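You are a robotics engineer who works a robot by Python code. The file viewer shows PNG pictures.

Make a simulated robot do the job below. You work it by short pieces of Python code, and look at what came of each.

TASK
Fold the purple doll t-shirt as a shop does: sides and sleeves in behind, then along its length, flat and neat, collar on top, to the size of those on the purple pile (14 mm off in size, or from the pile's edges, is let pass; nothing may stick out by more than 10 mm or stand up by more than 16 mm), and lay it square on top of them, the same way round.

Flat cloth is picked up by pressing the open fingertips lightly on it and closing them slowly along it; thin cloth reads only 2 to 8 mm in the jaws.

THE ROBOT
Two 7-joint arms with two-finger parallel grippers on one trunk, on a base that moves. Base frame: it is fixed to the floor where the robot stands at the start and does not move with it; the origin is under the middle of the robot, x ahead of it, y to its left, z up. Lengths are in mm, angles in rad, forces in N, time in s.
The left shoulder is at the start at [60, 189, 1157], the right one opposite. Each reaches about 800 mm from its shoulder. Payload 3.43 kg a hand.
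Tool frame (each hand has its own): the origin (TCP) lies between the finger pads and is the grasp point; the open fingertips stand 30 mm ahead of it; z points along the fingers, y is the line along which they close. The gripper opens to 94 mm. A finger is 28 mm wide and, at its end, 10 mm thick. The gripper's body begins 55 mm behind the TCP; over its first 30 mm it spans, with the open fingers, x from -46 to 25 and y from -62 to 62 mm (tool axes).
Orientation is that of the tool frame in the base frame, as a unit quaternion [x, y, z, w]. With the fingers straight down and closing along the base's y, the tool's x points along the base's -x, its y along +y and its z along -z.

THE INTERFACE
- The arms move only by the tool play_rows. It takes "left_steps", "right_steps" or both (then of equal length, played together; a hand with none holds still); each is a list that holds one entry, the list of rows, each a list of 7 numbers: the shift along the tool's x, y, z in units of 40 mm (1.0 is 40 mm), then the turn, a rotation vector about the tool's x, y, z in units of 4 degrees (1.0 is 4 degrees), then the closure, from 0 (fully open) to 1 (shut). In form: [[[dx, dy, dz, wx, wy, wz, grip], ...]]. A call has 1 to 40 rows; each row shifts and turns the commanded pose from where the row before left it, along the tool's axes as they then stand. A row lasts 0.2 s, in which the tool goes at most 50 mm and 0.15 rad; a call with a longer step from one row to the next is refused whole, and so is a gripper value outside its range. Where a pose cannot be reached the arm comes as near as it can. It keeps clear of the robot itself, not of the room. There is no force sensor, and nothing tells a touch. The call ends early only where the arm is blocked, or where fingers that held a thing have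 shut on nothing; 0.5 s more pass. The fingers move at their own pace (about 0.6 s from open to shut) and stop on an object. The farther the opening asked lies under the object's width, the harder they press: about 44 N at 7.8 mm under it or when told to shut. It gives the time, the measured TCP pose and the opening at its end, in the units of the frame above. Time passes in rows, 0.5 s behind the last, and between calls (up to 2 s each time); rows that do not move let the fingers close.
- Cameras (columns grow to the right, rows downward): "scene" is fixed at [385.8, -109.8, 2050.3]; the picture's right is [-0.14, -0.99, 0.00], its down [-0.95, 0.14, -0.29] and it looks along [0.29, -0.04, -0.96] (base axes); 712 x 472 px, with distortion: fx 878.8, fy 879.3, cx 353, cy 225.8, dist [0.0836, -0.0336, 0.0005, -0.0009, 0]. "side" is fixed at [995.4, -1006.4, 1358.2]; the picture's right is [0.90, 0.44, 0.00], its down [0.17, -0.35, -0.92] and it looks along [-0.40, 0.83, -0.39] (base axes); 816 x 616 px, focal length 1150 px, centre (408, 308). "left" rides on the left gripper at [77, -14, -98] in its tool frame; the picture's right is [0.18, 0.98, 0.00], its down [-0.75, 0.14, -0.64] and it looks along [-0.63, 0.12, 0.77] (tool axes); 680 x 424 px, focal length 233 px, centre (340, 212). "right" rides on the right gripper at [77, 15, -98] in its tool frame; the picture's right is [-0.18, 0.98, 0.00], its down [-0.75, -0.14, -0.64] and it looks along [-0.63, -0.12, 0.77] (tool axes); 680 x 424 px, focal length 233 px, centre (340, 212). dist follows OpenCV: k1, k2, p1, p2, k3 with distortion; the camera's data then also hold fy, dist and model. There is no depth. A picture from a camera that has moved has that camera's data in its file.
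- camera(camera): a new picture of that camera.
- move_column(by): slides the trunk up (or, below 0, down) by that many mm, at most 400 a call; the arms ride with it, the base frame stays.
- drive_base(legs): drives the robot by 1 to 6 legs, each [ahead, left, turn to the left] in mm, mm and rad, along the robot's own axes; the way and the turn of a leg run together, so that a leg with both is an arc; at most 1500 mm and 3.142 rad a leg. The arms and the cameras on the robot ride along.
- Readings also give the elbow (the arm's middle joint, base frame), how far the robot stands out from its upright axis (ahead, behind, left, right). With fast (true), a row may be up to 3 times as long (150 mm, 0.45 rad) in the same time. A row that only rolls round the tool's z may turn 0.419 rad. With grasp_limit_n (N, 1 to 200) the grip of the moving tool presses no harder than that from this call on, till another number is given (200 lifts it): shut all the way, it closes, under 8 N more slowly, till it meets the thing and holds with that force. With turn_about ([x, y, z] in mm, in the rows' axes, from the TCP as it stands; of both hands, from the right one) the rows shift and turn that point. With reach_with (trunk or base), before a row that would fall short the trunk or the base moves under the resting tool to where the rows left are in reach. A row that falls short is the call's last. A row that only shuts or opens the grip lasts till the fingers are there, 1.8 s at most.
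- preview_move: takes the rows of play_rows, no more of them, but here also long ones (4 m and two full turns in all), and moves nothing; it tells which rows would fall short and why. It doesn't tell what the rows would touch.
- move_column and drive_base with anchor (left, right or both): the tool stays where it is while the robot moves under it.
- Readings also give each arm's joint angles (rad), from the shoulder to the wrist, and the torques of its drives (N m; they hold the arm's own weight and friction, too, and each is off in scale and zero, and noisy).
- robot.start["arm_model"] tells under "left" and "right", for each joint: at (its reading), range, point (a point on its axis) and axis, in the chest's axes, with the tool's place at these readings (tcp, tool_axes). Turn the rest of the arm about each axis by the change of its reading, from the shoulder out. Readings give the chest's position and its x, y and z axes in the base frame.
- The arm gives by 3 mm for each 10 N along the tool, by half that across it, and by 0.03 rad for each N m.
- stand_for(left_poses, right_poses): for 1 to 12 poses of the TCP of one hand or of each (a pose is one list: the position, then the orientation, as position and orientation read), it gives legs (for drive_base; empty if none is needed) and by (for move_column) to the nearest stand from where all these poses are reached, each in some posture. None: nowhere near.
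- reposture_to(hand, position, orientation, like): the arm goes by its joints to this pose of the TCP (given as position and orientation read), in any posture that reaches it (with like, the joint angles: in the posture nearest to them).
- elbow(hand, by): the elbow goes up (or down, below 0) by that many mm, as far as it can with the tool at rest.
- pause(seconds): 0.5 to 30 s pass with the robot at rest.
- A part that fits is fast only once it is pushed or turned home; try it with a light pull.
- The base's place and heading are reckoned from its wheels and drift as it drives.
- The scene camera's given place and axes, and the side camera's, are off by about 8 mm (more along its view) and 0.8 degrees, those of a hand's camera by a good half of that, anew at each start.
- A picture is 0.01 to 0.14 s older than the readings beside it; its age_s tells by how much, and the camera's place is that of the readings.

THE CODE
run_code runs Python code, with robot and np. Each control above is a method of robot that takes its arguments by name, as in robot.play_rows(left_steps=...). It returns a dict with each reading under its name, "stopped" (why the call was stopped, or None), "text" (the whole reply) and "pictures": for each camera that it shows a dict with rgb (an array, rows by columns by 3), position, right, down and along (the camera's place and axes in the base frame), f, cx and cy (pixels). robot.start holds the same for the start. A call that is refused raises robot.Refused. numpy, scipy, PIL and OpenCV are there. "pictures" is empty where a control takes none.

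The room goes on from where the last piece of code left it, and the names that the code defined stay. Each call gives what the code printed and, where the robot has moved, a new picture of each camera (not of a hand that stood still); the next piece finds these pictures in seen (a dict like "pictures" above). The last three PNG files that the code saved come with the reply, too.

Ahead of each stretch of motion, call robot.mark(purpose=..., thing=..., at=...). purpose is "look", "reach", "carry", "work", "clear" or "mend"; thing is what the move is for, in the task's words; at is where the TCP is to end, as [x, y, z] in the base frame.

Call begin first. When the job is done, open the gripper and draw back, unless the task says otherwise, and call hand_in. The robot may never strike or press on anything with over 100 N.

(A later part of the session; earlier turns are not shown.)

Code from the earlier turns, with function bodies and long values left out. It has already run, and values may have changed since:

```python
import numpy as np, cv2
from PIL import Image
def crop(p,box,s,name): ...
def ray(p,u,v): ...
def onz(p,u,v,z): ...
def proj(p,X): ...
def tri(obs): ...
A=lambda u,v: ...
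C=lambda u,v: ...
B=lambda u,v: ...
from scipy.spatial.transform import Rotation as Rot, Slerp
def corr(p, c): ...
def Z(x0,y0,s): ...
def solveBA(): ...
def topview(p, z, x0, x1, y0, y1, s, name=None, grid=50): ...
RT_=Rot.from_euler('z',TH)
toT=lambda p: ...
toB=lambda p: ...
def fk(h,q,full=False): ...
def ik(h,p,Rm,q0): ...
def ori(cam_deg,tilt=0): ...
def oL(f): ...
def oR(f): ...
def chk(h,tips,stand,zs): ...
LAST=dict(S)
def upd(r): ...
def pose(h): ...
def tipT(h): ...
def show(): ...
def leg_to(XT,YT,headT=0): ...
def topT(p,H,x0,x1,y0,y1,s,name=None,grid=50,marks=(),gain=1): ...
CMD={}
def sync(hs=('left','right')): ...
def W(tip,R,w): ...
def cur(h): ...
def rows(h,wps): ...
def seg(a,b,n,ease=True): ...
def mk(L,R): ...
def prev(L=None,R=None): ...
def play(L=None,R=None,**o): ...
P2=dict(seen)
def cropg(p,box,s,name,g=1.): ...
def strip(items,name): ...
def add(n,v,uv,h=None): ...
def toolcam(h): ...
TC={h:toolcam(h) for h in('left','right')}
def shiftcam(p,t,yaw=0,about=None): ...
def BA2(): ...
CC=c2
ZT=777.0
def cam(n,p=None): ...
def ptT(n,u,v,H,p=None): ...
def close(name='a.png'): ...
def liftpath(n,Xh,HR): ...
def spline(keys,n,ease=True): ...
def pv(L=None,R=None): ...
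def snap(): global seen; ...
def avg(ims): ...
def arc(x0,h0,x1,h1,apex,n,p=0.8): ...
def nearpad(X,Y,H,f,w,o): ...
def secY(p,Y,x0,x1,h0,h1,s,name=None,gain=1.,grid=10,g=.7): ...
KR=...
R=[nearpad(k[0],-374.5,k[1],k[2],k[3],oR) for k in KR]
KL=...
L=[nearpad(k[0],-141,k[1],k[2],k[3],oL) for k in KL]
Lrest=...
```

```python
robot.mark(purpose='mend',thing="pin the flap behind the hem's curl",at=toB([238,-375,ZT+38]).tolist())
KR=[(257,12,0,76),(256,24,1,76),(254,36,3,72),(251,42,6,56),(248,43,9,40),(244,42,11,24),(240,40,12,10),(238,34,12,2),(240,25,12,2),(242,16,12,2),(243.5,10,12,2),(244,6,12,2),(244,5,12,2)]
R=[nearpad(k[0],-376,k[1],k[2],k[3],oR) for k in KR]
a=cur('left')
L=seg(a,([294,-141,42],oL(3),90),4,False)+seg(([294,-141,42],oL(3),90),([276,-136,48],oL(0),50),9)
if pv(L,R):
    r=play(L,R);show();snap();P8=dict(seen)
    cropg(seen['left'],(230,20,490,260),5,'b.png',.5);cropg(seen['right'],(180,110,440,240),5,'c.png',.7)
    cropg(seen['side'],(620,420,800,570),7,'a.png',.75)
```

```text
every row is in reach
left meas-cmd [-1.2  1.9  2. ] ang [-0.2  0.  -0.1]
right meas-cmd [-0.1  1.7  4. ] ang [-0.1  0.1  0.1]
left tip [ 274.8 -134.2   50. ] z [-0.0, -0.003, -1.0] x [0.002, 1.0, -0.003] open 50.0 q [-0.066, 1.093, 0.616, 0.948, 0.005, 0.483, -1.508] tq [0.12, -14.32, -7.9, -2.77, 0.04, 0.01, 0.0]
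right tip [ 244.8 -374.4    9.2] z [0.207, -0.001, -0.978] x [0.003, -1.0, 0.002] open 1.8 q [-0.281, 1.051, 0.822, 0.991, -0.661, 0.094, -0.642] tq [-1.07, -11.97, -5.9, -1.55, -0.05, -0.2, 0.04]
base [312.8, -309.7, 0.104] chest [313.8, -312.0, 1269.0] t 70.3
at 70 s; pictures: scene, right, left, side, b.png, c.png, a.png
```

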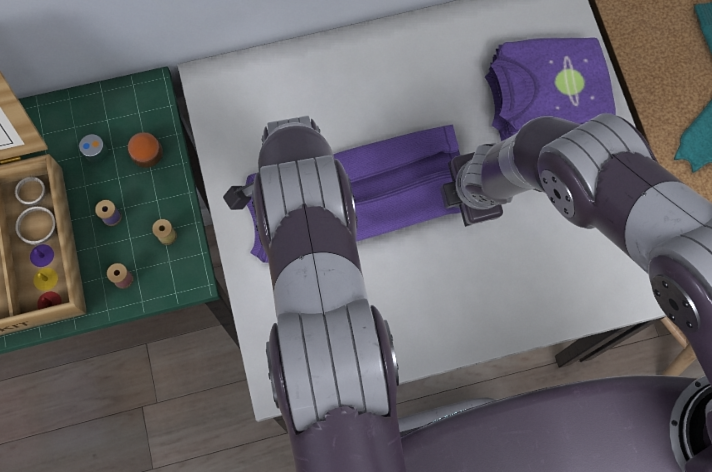

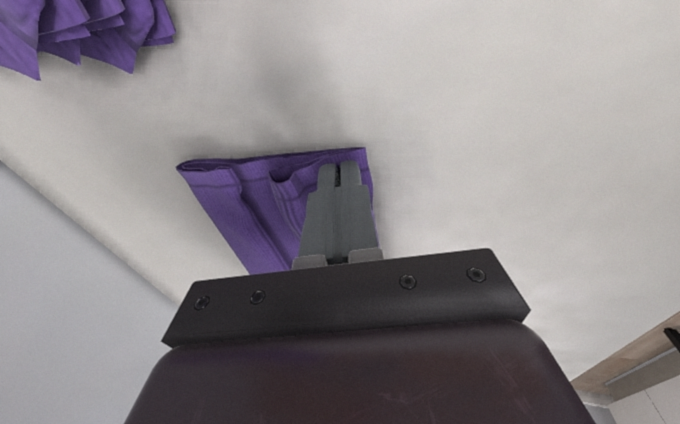

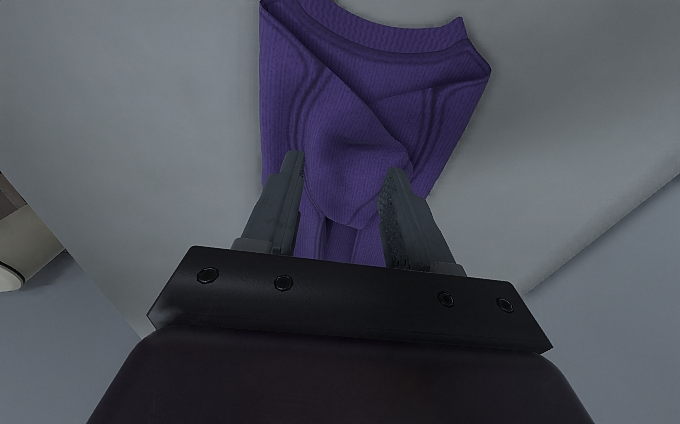

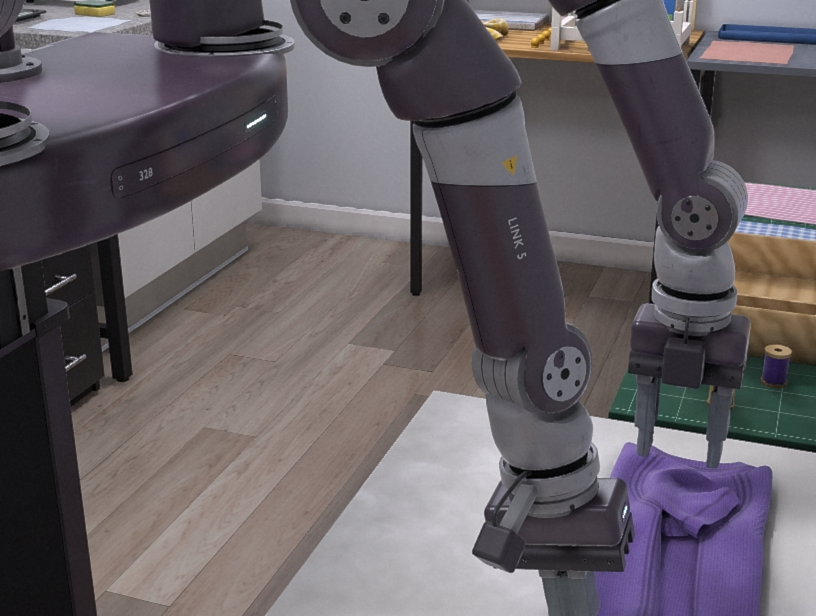

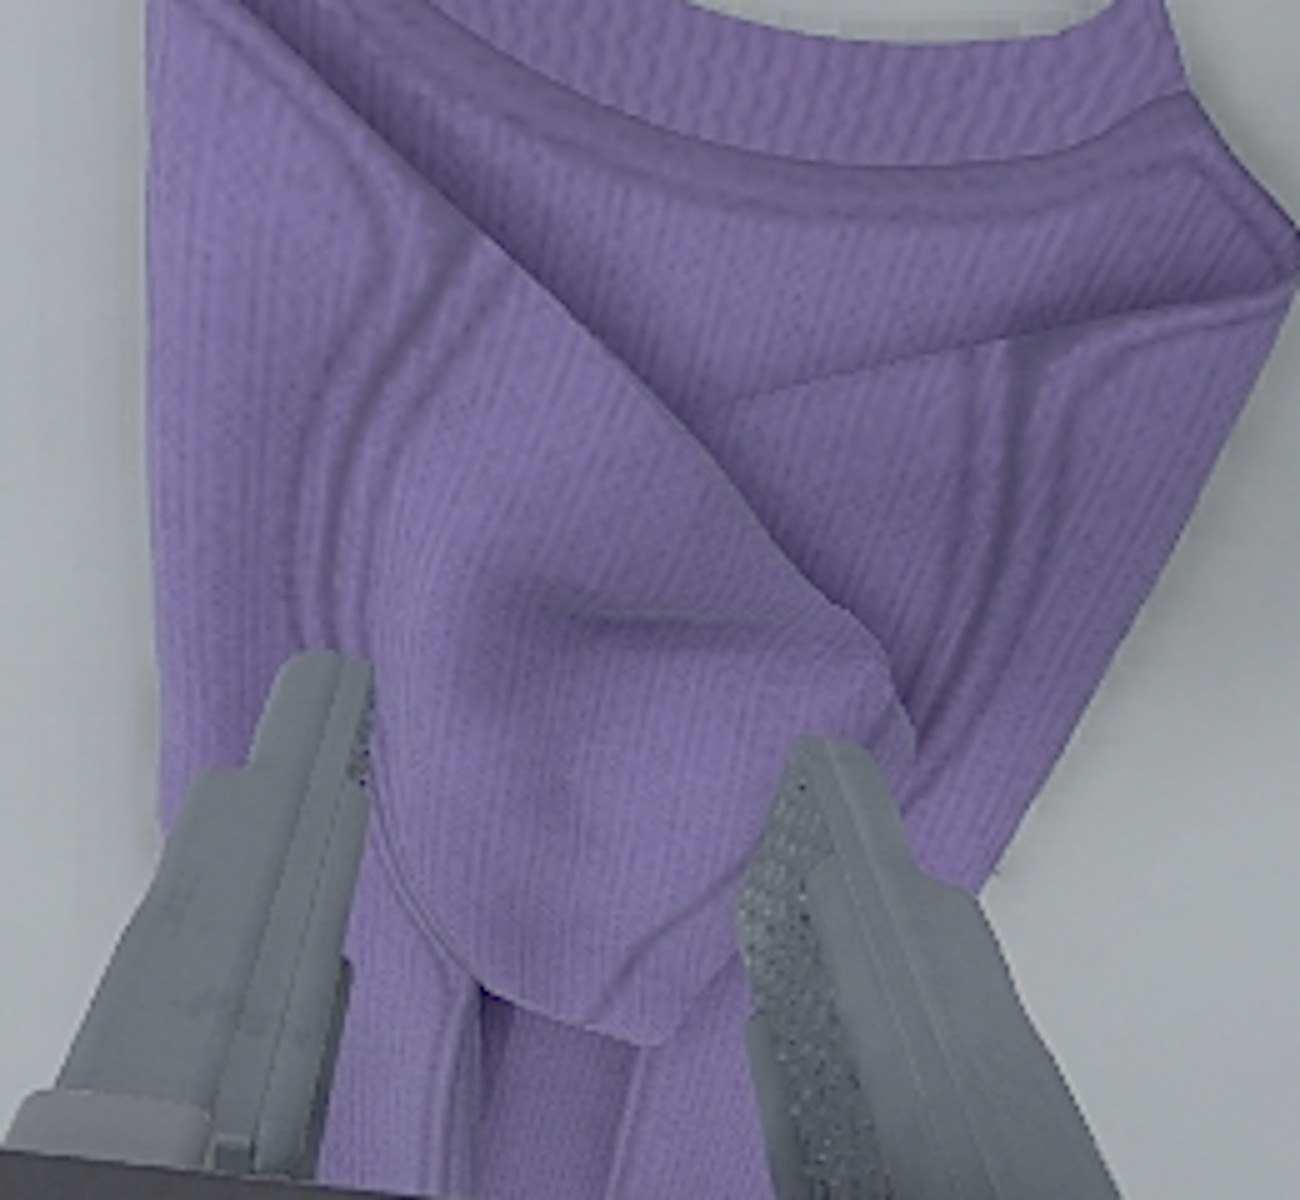

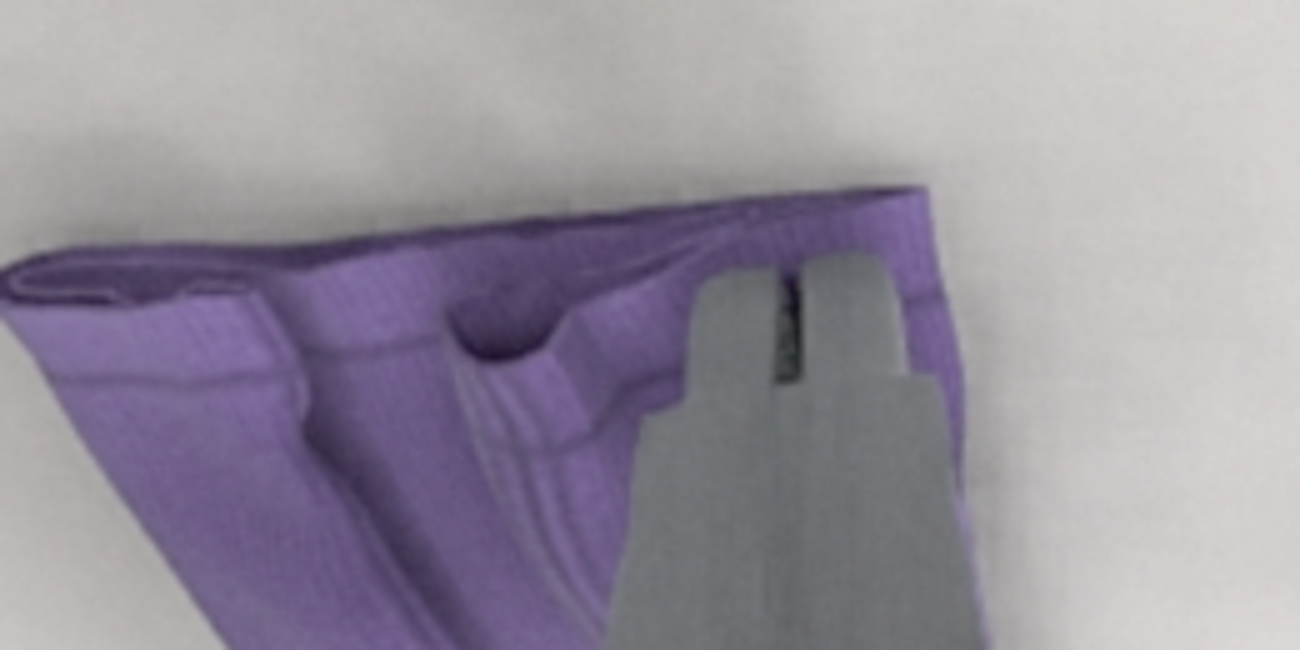

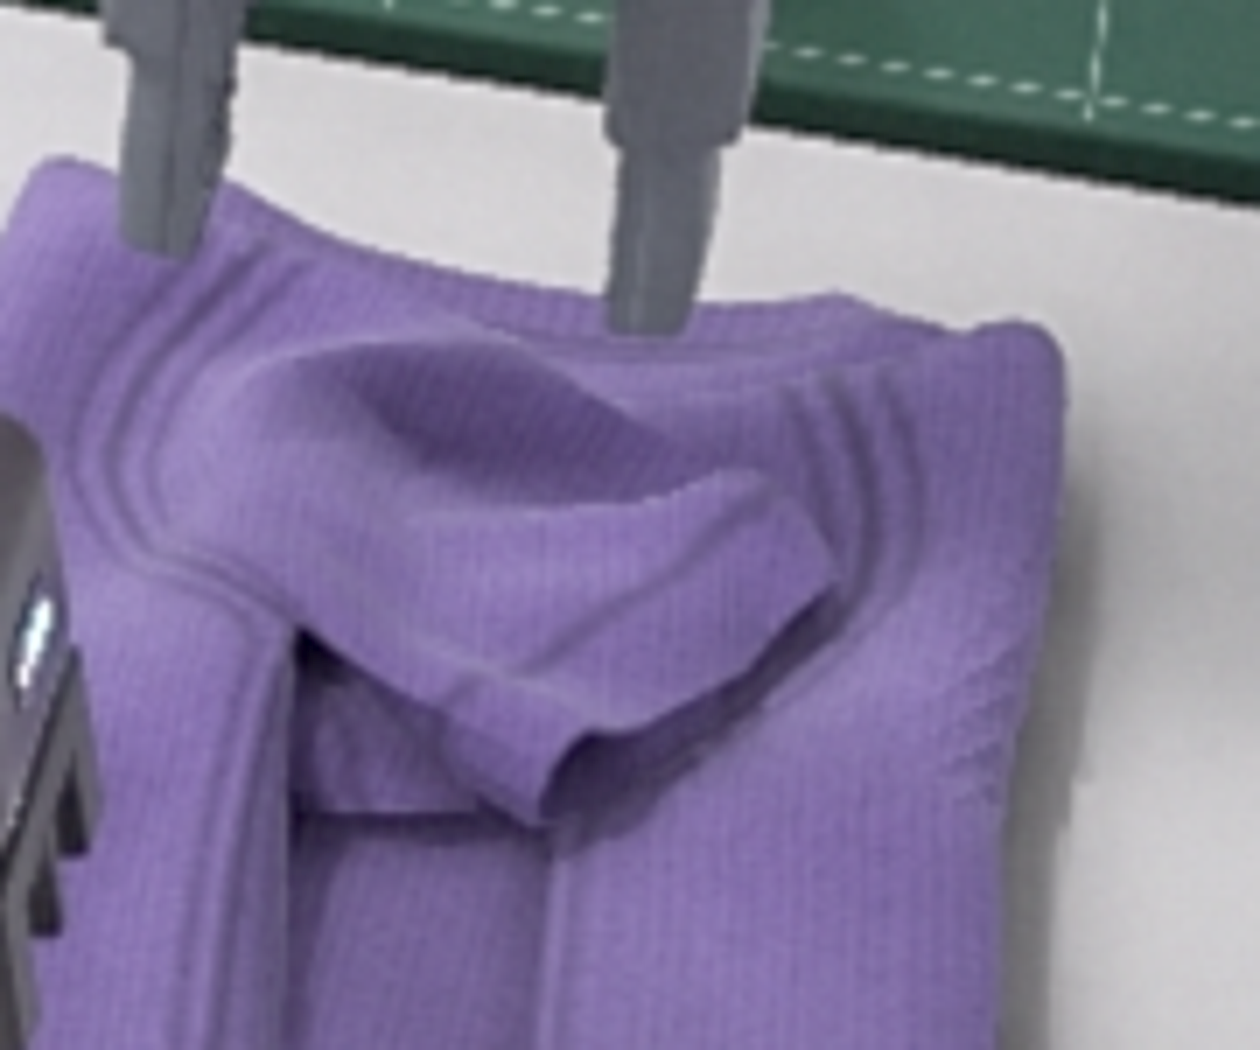

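```python
ZS=Z(620,420,7);ZL=Z(230,20,5)
for n,us,ul in(('crease start',(345,380),(560,595)),('tip',(835,580),(915,752)),('cuff low',(575,740),(655,1045)),('armpit',(297,625),(480,987)),('seam at top edge',(765,490),(878,660)),('far shoulder',(1035,325),(1305,255)),('far collar tip',(835,293),(1150,-20)),('far armhole top',(825,370),(1025,338))):
    X,e=tri([(cam('side'),*ZS(*us)),(cam('left'),*ZL(*ul))]);print(n,toT(X)-[0,0,ZT],e)
secY(cam('right'),-389,210,390,-10,60,7,'a.png');
```

```text
crease start [ 271.4 -121.2   21. ] [1.0, 1.0]
tip [ 334.  -139.1   14.1] [1.3, 1.3]
cuff low [ 306.9 -200.4   22.9] [2.1, 2.1]
armpit [ 272.5 -189.6   25.6] [1.3, 1.3]
seam at top edge [ 322.8 -124.3   16.3] [2.2, 2.2]
far shoulder [354.  -66.6  14.5] [0.9, 0.9]
far collar tip [327.4 -45.8   2.8] [0.8, 0.8]
far armhole top [327.4 -81.4  10.5] [1.8, 1.8]
at 70 s; pictures: a.png
```

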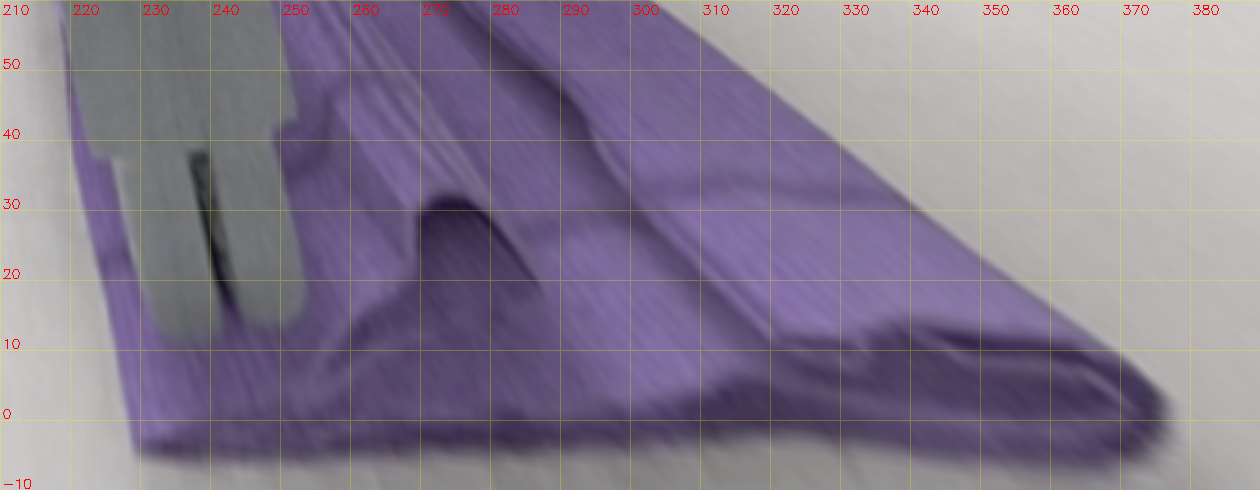

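```python
robot.mark(purpose='work',thing='pat the sleeves and the hem flap flat',at=toB([268,-134,ZT+44]).tolist())
KR=[(244,5,12,2),(244,5,12,8),(244,5,12,14),(244,5,11,20),(244,5,9,26),(244,5,6,31),(244,5,3,35),(244,5,1,35),(244,5,0,35),(244,6,0,35),(244,14,0,35),(246,30,0,35)]
R=[nearpad(k[0],-376,k[1],k[2],k[3],oR) for k in KR]
R+=seg(R[-1],([268,-382,62],oR(0),35),8)
KL=[(273,-135,42,34),(270,-134,35,18),(268,-133,28,6),(268,-133,20,6),(268,-133,14,6),(268,-133,11,6),(268,-133,10.5,6),(268,-133,11,6),(268,-135,22,6),(269,-145,34,6),(271,-160,36,6),(273,-172,30,6),(273,-175,20,6),(273,-175,13,6),(273,-175,10,6),(273,-175,9.5,6),(273,-175,10,6),(273,-174,22,10),(272,-168,42,20),(270,-160,62,34)]
L=[([k[0],k[1],k[2]],oL(0),k[3]) for k in KL]
if pv(L,R):
    r=play(L,R);show();snap();P9=dict(seen)
    cropg(seen['left'],(230,0,490,260),5,'b.png',.5);cropg(seen['right'],(220,90,460,260),5,'c.png',.7)
    cropg(seen['side'],(560,420,800,616),5,'a.png',.75)
```

```text
every row is in reach
left meas-cmd [-1.3  2.3  1.9] ang [-0.2  0.2 -0.2]
right meas-cmd [-1.4  1.5  1.7] ang [0.1 0.2 0. ]
left tip [ 268.6 -157.8   63.9] z [-0.003, -0.003, -1.0] x [0.004, 1.0, -0.003] open 34.3 q [-0.119, 1.031, 0.632, 1.0, 0.007, 0.478, -1.457] tq [-0.24, -13.79, -8.01, -3.15, -0.07, 0.08, 0.03]
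right tip [ 266.5 -380.5   63.7] z [-0.004, 0.002, -1.0] x [0.001, -1.0, -0.002] open 35.3 q [-0.223, 1.312, 0.028, 1.4, 0.003, 0.401, -1.356] tq [-0.29, -15.83, -8.35, -2.49, -0.13, -0.1, -0.01]
base [312.8, -309.7, 0.104] chest [314.2, -311.9, 1269.1] t 74.8
at 75 s; pictures: scene, right, left, side, b.png, c.png, a.png
```

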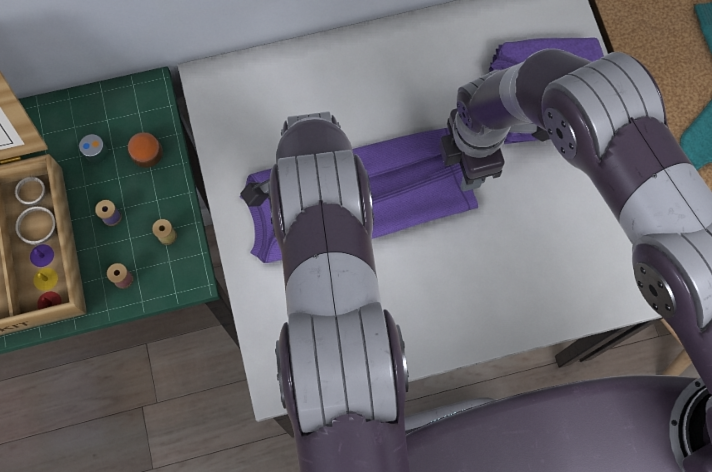

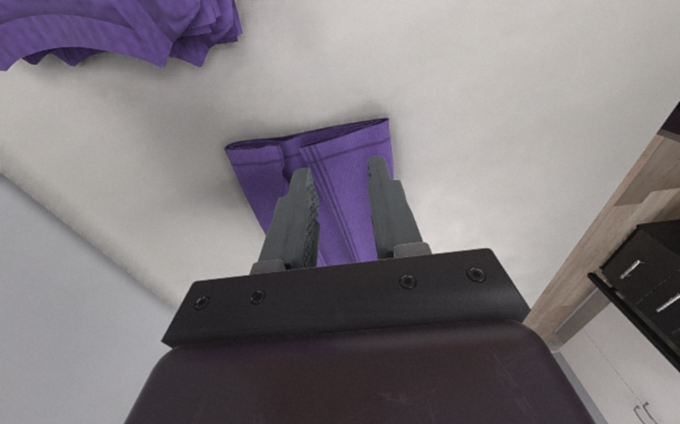

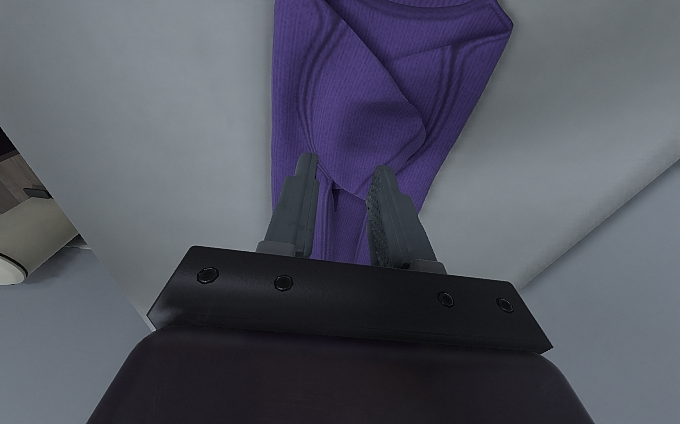

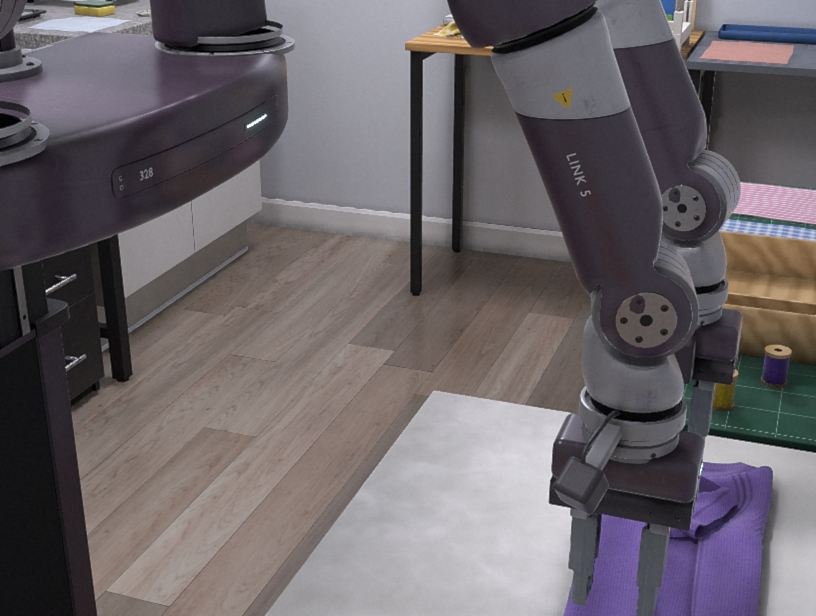

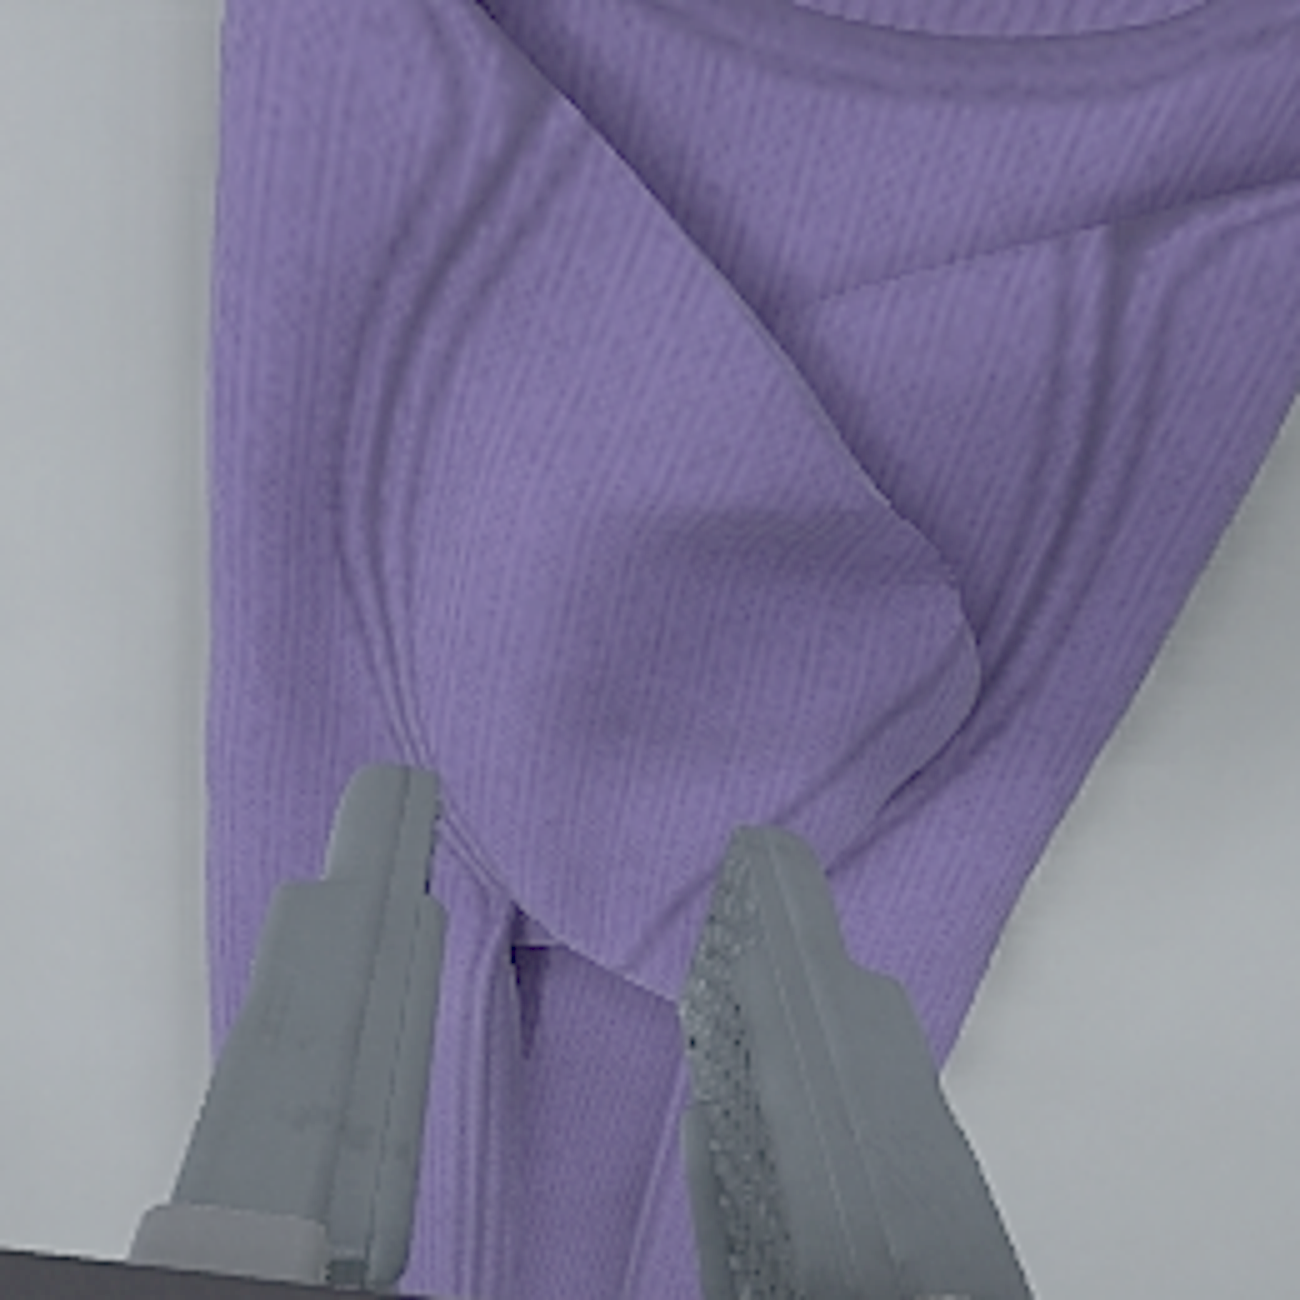

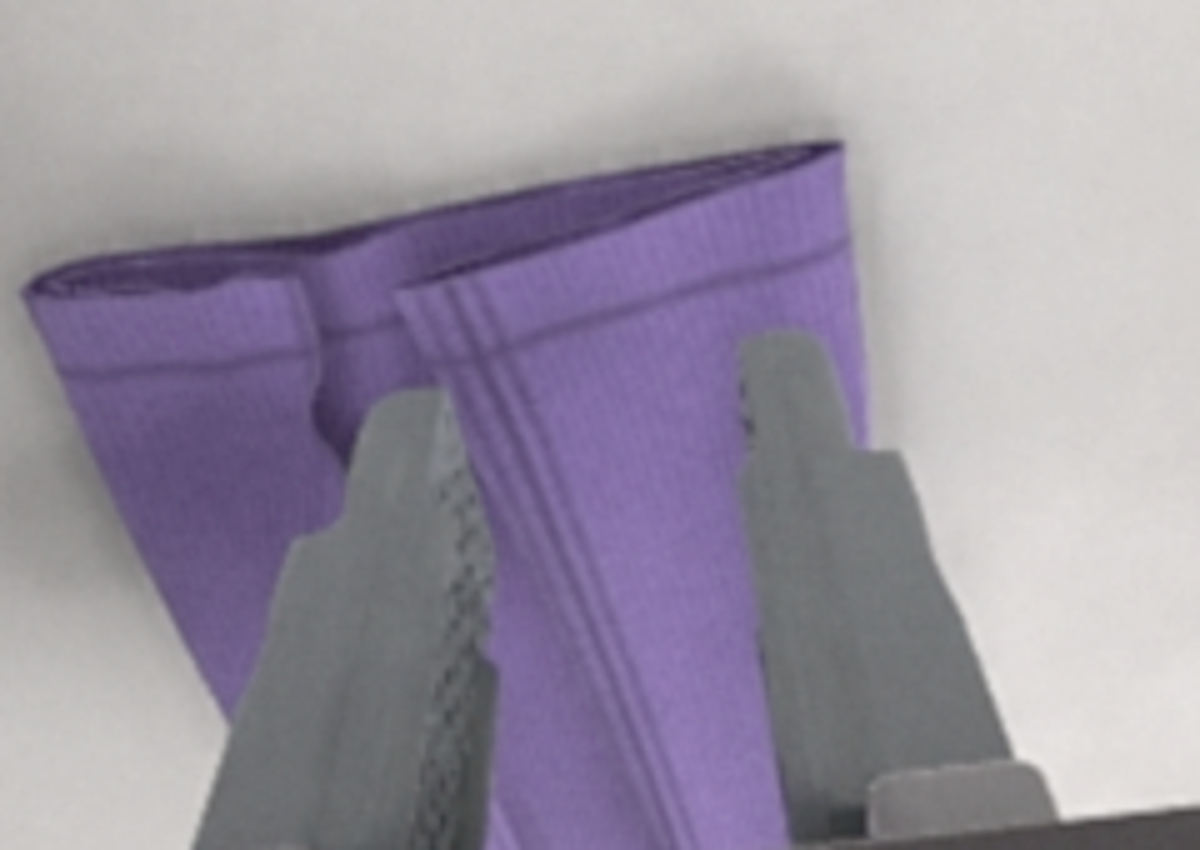

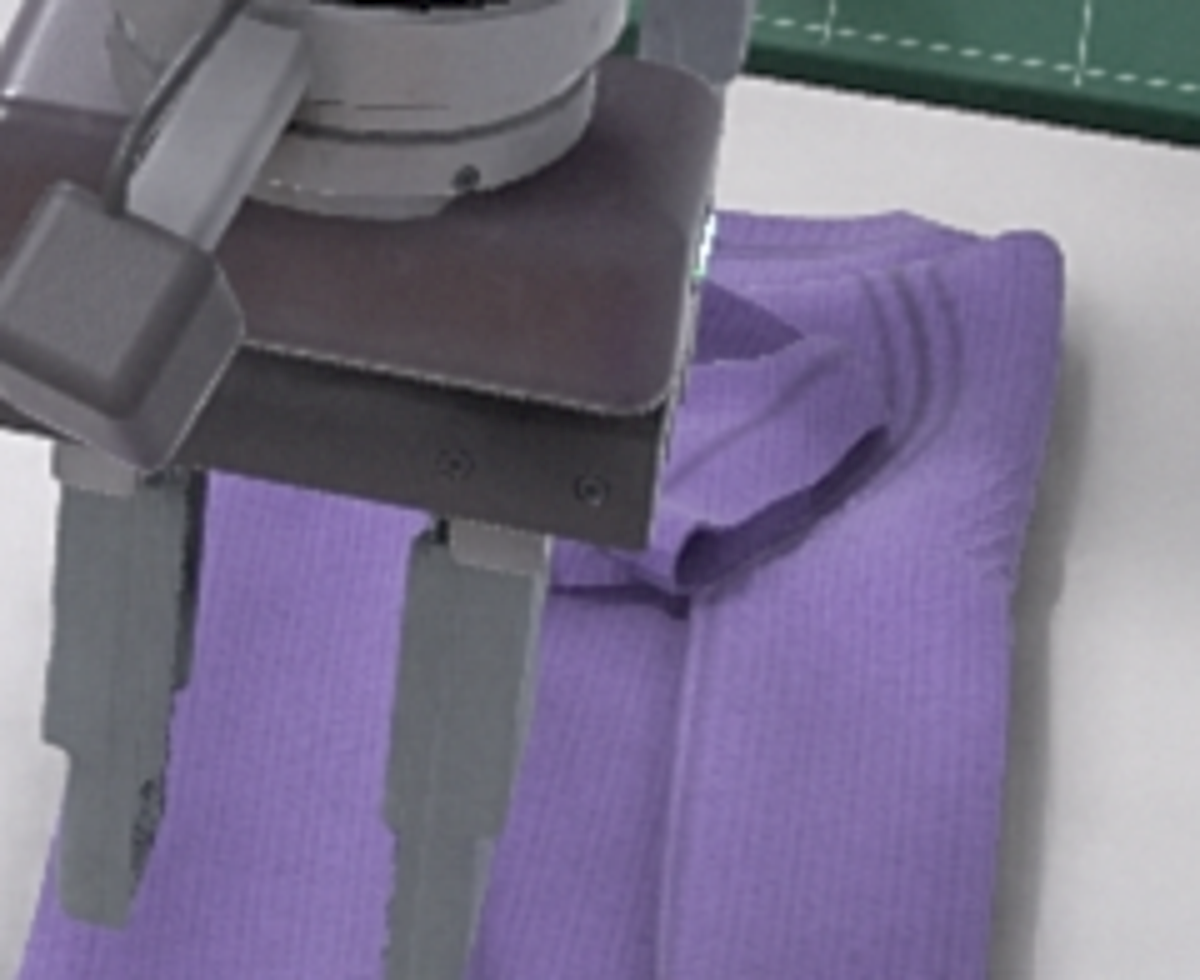

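```python
for z in(150,200,230):
    print(z,[toT(onz(cam('left',P2['left']),u,v,z))[:2] for u,v in((215,158),(185,153),(165,143))])
def oY(cam_deg,left):
    """closing along Y; camera at azimuth cam_deg (180 or 0); fingers point left (+Y) by 'left' deg"""
    return Rot.from_euler('x',left,degrees=True)*ori(cam_deg)
print(oY(180,45).apply([0,0,1]))
def chk2(h,tips,stand,zs,q):
    out=[];q=np.array(q,float);prevp=None
    for k,((X,Y,H),R) in enumerate(tips):
        steps=[(np.array([X,Y,H],float),R)] if prevp is None else [(a,b) for a,b,_ in seg((*prevp,0),([X,Y,H],R,0),6,False)]
        em=0
        for t,Rk in steps:
            p=t+[0,0,ZT]-Rk.apply([0,0,30])-[stand[0],stand[1],zs]
            q,e=ik(h,p,Rk.as_matrix(),q);em=max(em,e)
        prevp=(np.array([X,Y,H],float),R);print(h,(X,Y,H),'err',round(em),np.round(q,2).tolist())
st=(-110,-335)
chk2('left',[((292,-378,8),oY(180,10)),((292,-230,150),oY(180,-15)),((292,-80,25),oY(180,-45))],st,1269,[-.6,1.2,.4,1.2,0,.4,0.6])
for c0,mid,c1 in((180,270,0),(0,270,180)):
    print(c0,c1)
    q0=[-.5,1,.5,1.4,0,.3,(-1.1 if c0==180 else -2.6)+1]
    chk2('right',[((290,-260,120),ori(270)),((290,-240,100),oY(c0,20)),((290,-210,15),oY(c0,50)),((290,-250,220),oY(c0,0)),((320,-380,250),ori(mid)),((380,-470,250),oY(c1,0)),((372,-560,170),oY(c1,35)),((362,-625,75),oY(c1,60))],st,1269,[-.6,1,.5,1.4,0,.3,-1.0])
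```

```text
150 [array([-313.2, -546. ]), array([-418.4, -544.7]), array([-479.3, -516.7])]
200 [array([-289.3, -515.8]), array([-387.9, -514.6]), array([-445. , -488.3])]
230 [array([-275. , -497.7]), array([-369.6, -496.5]), array([-424.5, -471.2])]
[-0.   0.7 -0.7]
left (292, -378, 8) err 0 [-0.67, 1.34, 0.34, 1.1, -0.29, 0.5, 0.94]
left (292, -230, 150) err 0 [-0.07, 0.69, 0.53, 1.74, 1.03, 0.31, -0.94]
left (292, -80, 25) err 0 [0.59, 1.48, 0.28, 1.11, 0.8, 0.96, -1.29]
180 0
right (290, -260, 120) err 0 [-0.66, 0.93, 0.41, 1.38, 0.0, 0.42, -0.92]
right (290, -240, 100) err 0 [-0.54, 0.97, 0.45, 1.46, 1.31, 0.31, -0.74]
right (290, -210, 15) err 0 [-0.37, 1.48, 0.36, 1.19, 1.85, 0.84, -1.43]
right (290, -250, 220) err 0 [-0.68, 0.67, 0.43, 1.44, 0.0, 0.6, 0.67]
right (320, -380, 250) err 0 [-0.37, 0.48, 0.48, 1.61, 0.0, 0.56, -1.2]
right (380, -470, 250) err 2 [-0.13, 0.65, 0.3, 1.55, -0.01, 0.64, -3.0]
right (372, -560, 170) err 173 [0.06, 0.47, 1.66, 0.03, 0.27, 0.96, -3.0]
right (362, -625, 75) err 296 [0.22, 1.05, 1.19, 0.03, 0.46, 0.96, -3.0]
0 180
right (290, -260, 120) err 0 [-0.66, 0.93, 0.41, 1.38, 0.0, 0.42, -0.92]
right (290, -240, 100) err 2 [-0.54, 0.6, 1.66, 0.14, 0.52, 0.63, -3.0]
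right (290, -210, 15) err 140 [-0.59, 1.23, 1.14, 0.03, 0.78, 0.63, -3.0]
right (290, -250, 220) err 99 [-0.68, 0.67, 0.43, 1.44, 0.0, 0.6, -2.47]
right (320, -380, 250) err 0 [-0.37, 0.48, 0.48, 1.61, 0.0, 0.56, -1.2]
right (380, -470, 250) err 0 [-0.12, 0.59, 0.44, 1.46, 0.0, 0.66, 0.12]
right (372, -560, 170) err 0 [0.38, 0.98, 0.38, 1.27, 0.73, 0.92, -0.96]
right (362, -625, 75) err 93 [0.59, 1.6, -0.21, 1.46, 0.93, 0.96, -1.34]
at 75 s; pictures: none, as the robot has not moved
```

```python
tcR=corr(TC['right'],CC['right'])
def onplane(p,u,v,ax,val):
    o,d=ray(p,u,v);return o+d*(val-o[ax])/d[ax]
print('rail corners',[onplane(tcR,u,v,2,-55) for u,v in((192,281),(490,248))],[onplane(tcR,u,v,0,25) for u,v in((163,340),(530,313))])
def oT(roll,left,yaw=0):
    """fingers point left by 'left' deg from straight down; camera azimuth 'roll' as if upright; whole turned by yaw about the vertical"""
    return Rot.from_euler('z',yaw,degrees=True)*Rot.from_euler('x',left,degrees=True)*ori(roll)
for st,zs in(((-110,-335),1269),((-90,-360),1230)):
  for c0,c1,q0 in((0,-180,[-.3,1.4,.4,1.3,-1.3,-1.0,-1.4]),(180,360,[-.3,1.4,.4,1.3,-1.3,-1.0,1.7])):
    print(st,zs,c0,c1)
    f=lambda t:c0+(c1-c0)*t
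    chk2('right',[((170,-480,110),oT(c0,65)),((292,-300,55),oT(c0,65)),((292,-185,18),oT(c0,62)),((292,-215,120),oT(c0,40)),((300,-260,220),oT(c0,20)),((320,-330,250),oT(f(.25),15)),((345,-400,250),oT(f(.5),15)),((370,-450,250),oT(f(.75),15,-4)),((385,-500,235),oT(c1,22,-8)),((372,-560,160),oT(c1,42,-8)),((362,-615,80),oT(c1,65,-8)),((352,-700,80),oT(c1,65,-8))],st,zs,q0)
```

```text
rail corners [array([ 23., -46., -55.]), array([ 22. ,  46.2, -55. ])] [array([ 25. , -42.8, -74.1]), array([ 25. ,  43.9, -75.3])]
(-110, -335) 1269 0 -180
right (170, -480, 110) err 0 [0.65, 1.26, 0.49, 1.61, -2.13, -1.01, -1.77]
right (292, -300, 55) err 0 [-0.03, 1.5, 0.37, 1.24, -1.56, -1.13, -1.53]
right (292, -185, 18) err 0 [-0.37, 1.64, 0.31, 1.04, -1.29, -1.04, -1.41]
right (292, -215, 120) err 0 [-0.43, 1.01, 0.45, 1.51, -1.35, -0.64, -1.3]
right (300, -260, 220) err 0 [-0.48, 0.6, 0.47, 1.61, -2.3, -0.42, -0.29]
right (320, -330, 250) err 0 [-0.34, 0.5, 0.49, 1.63, -2.61, -0.51, 0.67]
right (345, -400, 250) err 0 [-0.16, 0.51, 0.48, 1.6, -2.65, -0.57, 1.3]
right (370, -450, 250) err 0 [-0.03, 0.56, 0.46, 1.53, -2.68, -0.62, 2.08]
right (385, -500, 235) err 0 [0.15, 0.65, 0.44, 1.48, -2.5, -0.68, 2.61]
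right (372, -560, 160) err 0 [0.45, 1.03, 0.39, 1.28, -2.24, -0.95, 2.1]
right (362, -615, 80) err 0 [0.67, 1.8, 0.14, 0.5, -2.24, -1.54, 2.15]
right (352, -700, 80) err 24 [0.81, 2.1, -0.21, 0.34, -2.33, -1.72, 2.26]
(-110, -335) 1269 180 360
right (170, -480, 110) err 0 [0.65, 1.26, 0.49, 1.61, -2.13, -1.01, 1.37]
right (292, -300, 55) err 0 [-0.03, 1.5, 0.37, 1.24, -1.56, -1.13, 1.61]
right (292, -185, 18) err 0 [-0.36, 1.64, 0.31, 1.04, -1.29, -1.04, 1.73]
right (292, -215, 120) err 0 [-0.43, 1.01, 0.45, 1.51, -1.35, -0.64, 1.84]
right (300, -260, 220) err 0 [-0.48, 0.6, 0.47, 1.61, -2.3, -0.42, 2.85]
right (320, -330, 250) err 0 [-0.34, 0.49, 0.49, 1.62, -2.61, -0.51, 2.24]
right (345, -400, 250) err 0 [-0.16, 0.51, 0.48, 1.6, -2.65, -0.57, 1.3]
right (370, -450, 250) err 0 [-0.03, 0.56, 0.46, 1.53, -2.68, -0.62, 0.5]
right (385, -500, 235) err 0 [0.15, 0.65, 0.44, 1.48, -2.5, -0.68, -0.53]
right (372, -560, 160) err 0 [0.45, 1.03, 0.39, 1.28, -2.24, -0.94, -1.05]
right (362, -615, 80) err 0 [0.67, 1.8, 0.14, 0.51, -2.24, -1.54, -0.99]
right (352, -700, 80) err 24 [0.81, 2.1, -0.21, 0.34, -2.33, -1.72, -0.88]
(-90, -360) 1230 0 -180
right (170, -480, 110) err 0 [0.62, 1.11, 0.54, 1.8, -2.04, -0.97, -1.88]
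right (292, -300, 55) err 0 [-0.11, 1.34, 0.43, 1.43, -1.44, -1.14, -1.62]
right (292, -185, 18) err 0 [-0.45, 1.47, 0.37, 1.23, -1.16, -1.05, -1.49]
right (292, -215, 120) err 0 [-0.51, 0.87, 0.48, 1.6, -1.3, -0.62, -1.27]
right (300, -260, 220) err 0 [-0.56, 0.48, 0.48, 1.64, -2.41, -0.45, -0.1]
right (320, -330, 250) err 0 [-0.42, 0.37, 0.5, 1.66, -2.67, -0.55, 0.82]
right (345, -400, 250) err 0 [-0.23, 0.37, 0.5, 1.66, -2.68, -0.61, 1.42]
right (370, -450, 250) err 0 [-0.09, 0.41, 0.48, 1.61, -2.7, -0.65, 2.17]
right (385, -500, 235) err 0 [0.1, 0.49, 0.47, 1.58, -2.51, -0.69, 2.67]
right (372, -560, 160) err 0 [0.41, 0.84, 0.44, 1.46, -2.18, -0.91, 2.06]
right (362, -615, 80) err 0 [0.65, 1.47, 0.28, 0.94, -2.21, -1.38, 1.97]
right (352, -700, 80) err 0 [0.8, 1.69, 0.17, 0.56, -2.34, -1.62, 2.13]
(-90, -360) 1230 180 360
right (170, -480, 110) err 0 [0.62, 1.11, 0.54, 1.8, -2.04, -0.97, 1.27]
right (292, -300, 55) err 0 [-0.11, 1.34, 0.43, 1.43, -1.44, -1.14, 1.52]
right (292, -185, 18) err 0 [-0.45, 1.47, 0.37, 1.22, -1.16, -1.05, 1.66]
right (292, -215, 120) err 0 [-0.51, 0.87, 0.48, 1.6, -1.3, -0.62, 1.87]
right (300, -260, 220) err 0 [-0.56, 0.56, 0.34, 1.74, -2.37, -0.43, 3.0]
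right (320, -330, 250) err 0 [-0.42, 0.37, 0.5, 1.66, -2.68, -0.56, 2.39]
right (345, -400, 250) err 0 [-0.23, 0.37, 0.5, 1.65, -2.68, -0.61, 1.42]
right (370, -450, 250) err 0 [-0.09, 0.41, 0.48, 1.6, -2.7, -0.65, 0.6]
right (385, -500, 235) err 0 [0.1, 0.49, 0.48, 1.58, -2.51, -0.69, -0.47]
right (372, -560, 160) err 0 [0.41, 0.84, 0.44, 1.46, -2.18, -0.91, -1.08]
right (362, -615, 80) err 0 [0.65, 1.47, 0.28, 0.94, -2.21, -1.38, -1.17]
right (352, -700, 80) err 0 [0.8, 1.69, 0.17, 0.56, -2.34, -1.62, -1.02]
at 75 s; pictures: none, as the robot has not moved
```

```python
snap();PA=dict(seen)
leg=leg_to(-92,-352);print(leg, toT([*LAST['robot x, y, heading'][:2],0]))
robot.mark(purpose='reach',thing="t-shirt's hem",at=toB([282,-370,ZT+38]).tolist())
r=upd(robot.drive_base(legs=[leg],anchor='both'));show();print(r['text'][:300]);snap();PB=dict(seen)
print(toT([*LAST['robot x, y, heading'][:2],0]))
a=topT(cam('left',PA['left']),10,190,390,-260,-40,3,None,grid=20,gain=1.7);b=topT(cam('left',PB['left']),10,190,390,-260,-40,3,None,grid=20,gain=1.7)
Image.fromarray(np.hstack([a,b])).save('a.png')
a=topT(cam('right',PA['right']),6,190,410,-480,-280,3,None,grid=20,gain=1.2);b=topT(cam('right',PB['right']),6,190,410,-480,-280,3,None,grid=20,gain=1.2)
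Image.fromarray(np.hstack([a,b])).save('b.png')
```

```text
[143.7, -63.5, 0.0056] [-235.5 -288.1    0. ]
left tip [ 267.6 -157.7   64.2] z [0.0, 0.003, -1.0] x [-0.001, 1.0, 0.003] open 34.3 q [0.019, 0.668, 0.986, 1.443, -0.089, 0.042, -1.499] tq [0.15, -10.04, -6.07, -0.78, 0.02, 0.04, -0.02]
right tip [ 265.3 -379.4   63.7] z [-0.003, 0.0, -1.0] x [0.001, -1.0, -0.0] open 35.3 q [-0.497, 1.086, 0.246, 1.801, 0.049, 0.007, -1.122] tq [-0.78, -13.07, -6.62, -0.68, -0.02, -0.04, 0.03]
base [459.0, -361.3, 0.113] chest [462.6, -359.0, 1268.9] t 78.8
clock: 78.8
left_position: [798.6, -125.1, 871.2]
left_orientation: [0.667, 0.745, 0.001, -0.001]
left_opening: 34.3
left_joint angles: [0.019, 0.668, 0.986, 1.443, -0.089, 0.042, -1.499]
left_joint torques: [0.15, -10.04, -6.07, -0.78, 0.02, 0.04, -0.02]
left_elbow: [749.8, -133.0, 1346.0]
right_po
[ -95.8 -355.4    0. ]
at 79 s; pictures: scene, side, a.png, b.png
```

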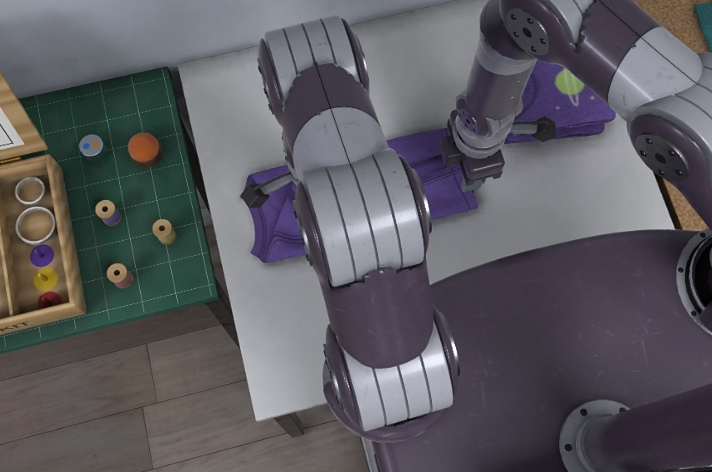

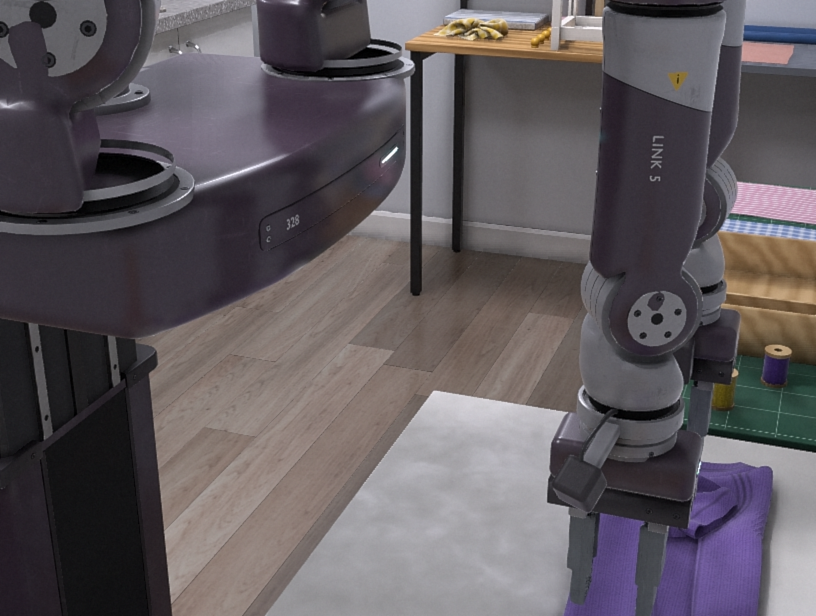

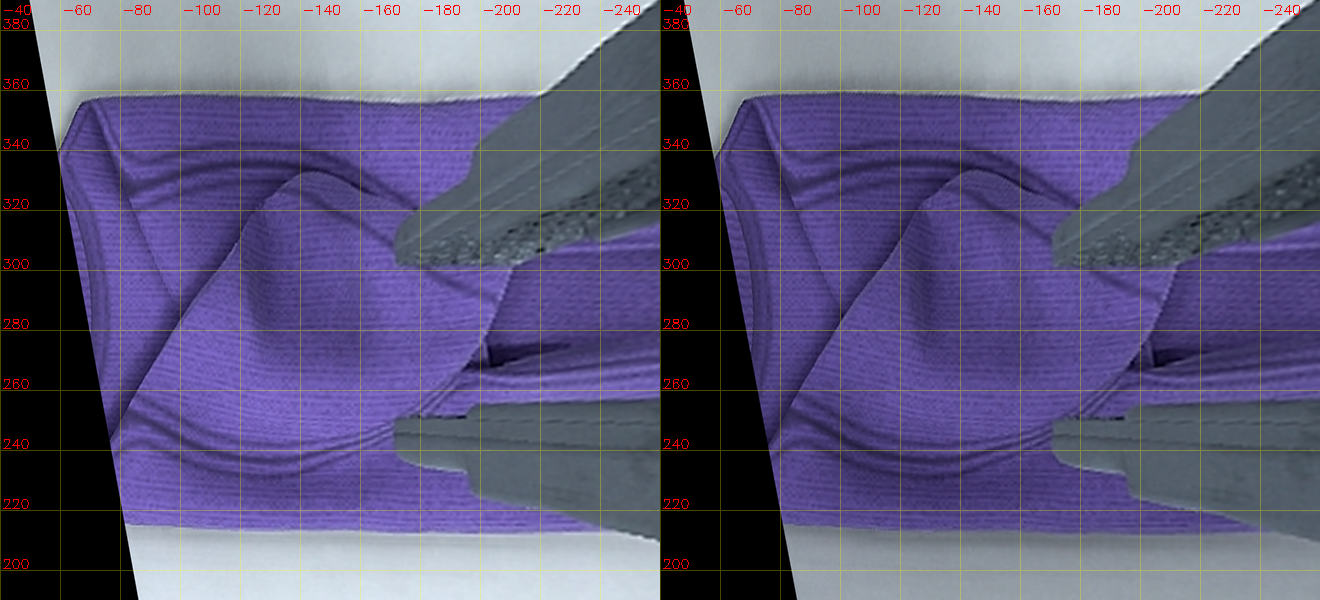

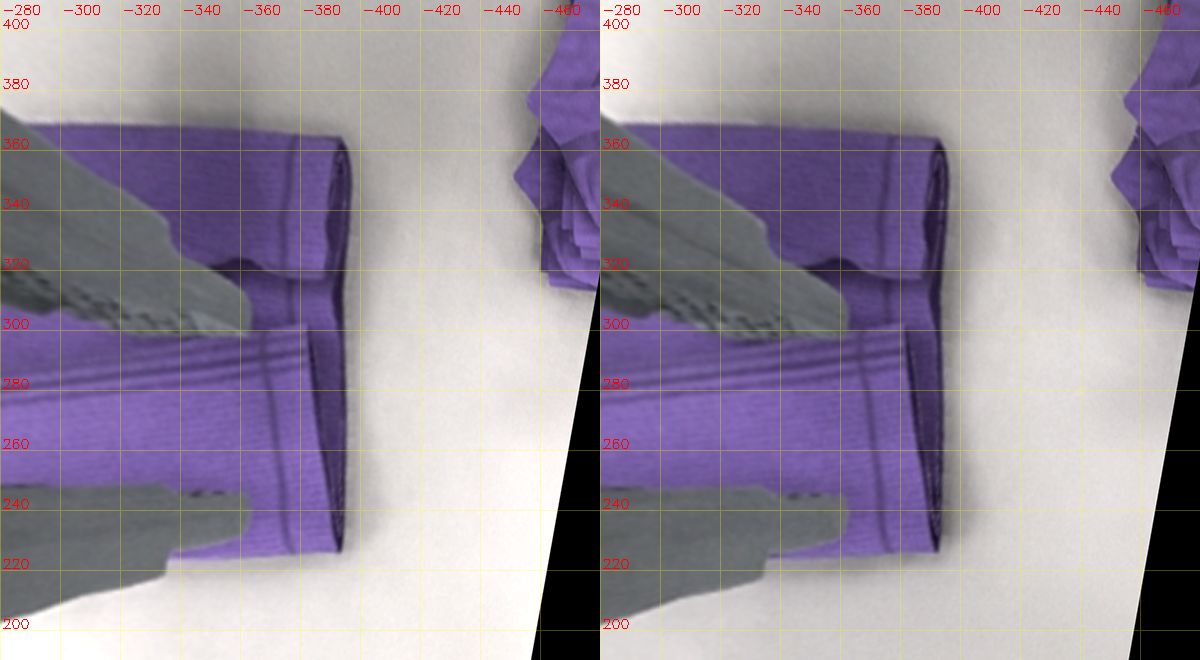

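```python
for h in('left','right'):
    p,Rm=pose(h);CMD[h]=[p+RT_.apply([1.3,-1.6,-1.9]),Rm,CMD[h][2]]
robot.mark(purpose='reach',thing="t-shirt's hem (left hand), place of the fold (right hand)",at=toB([282,-330,ZT+130]).tolist())
R=seg(cur('right'),([232,-520,150],ori(280),94),14)
L=seg(cur('left'),([280,-300,105],oY(180,3),46),14)
if pv(L,R):
    r=play(L,R);show()
    tgt=W([228,-510,115],oT(0,65),94)
    q,e=ik('right',np.array([228+96,-510+355,ZT+115-1269])-oT(0,65).apply([0,0,30]),oT(0,65).as_matrix(),np.array([.6,1.3,.45,1.5,-2.1,-1.1,-1.7]));print(np.round(q,2).tolist(),e)
```

```text
every row is in reach
left meas-cmd [-1.8  0.9  2.1] ang [ 0.2 -0.1  0. ]
right meas-cmd [-1.4  0.8  1.1] ang [ 0.1  0.1 -0.2]
left tip [ 278.3 -299.   107.1] z [0.001, 0.056, -0.998] x [-1.0, -0.0, -0.001] open 46.5 q [-0.442, 0.449, 1.208, 1.155, -0.147, 0.356, 0.578] tq [0.38, -9.9, -7.2, -2.11, 0.1, -0.04, -0.04]
right tip [ 230.6 -519.2  151.1] z [-0.001, 0.001, -1.0] x [0.171, -0.985, -0.002] open 94.1 q [-0.087, 0.707, 0.358, 2.185, -0.016, -0.108, -1.635] tq [-1.2, -10.17, -6.08, -0.12, 0.02, 0.01, -0.03]
base [458.9, -361.3, 0.113] chest [462.2, -360.4, 1269.0] t 82.2
[0.6, 1.26, 0.45, 1.5, -2.14, -1.1, -1.63] 0.00013192315395739427
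at 82 s; pictures: scene, right, left, side
```

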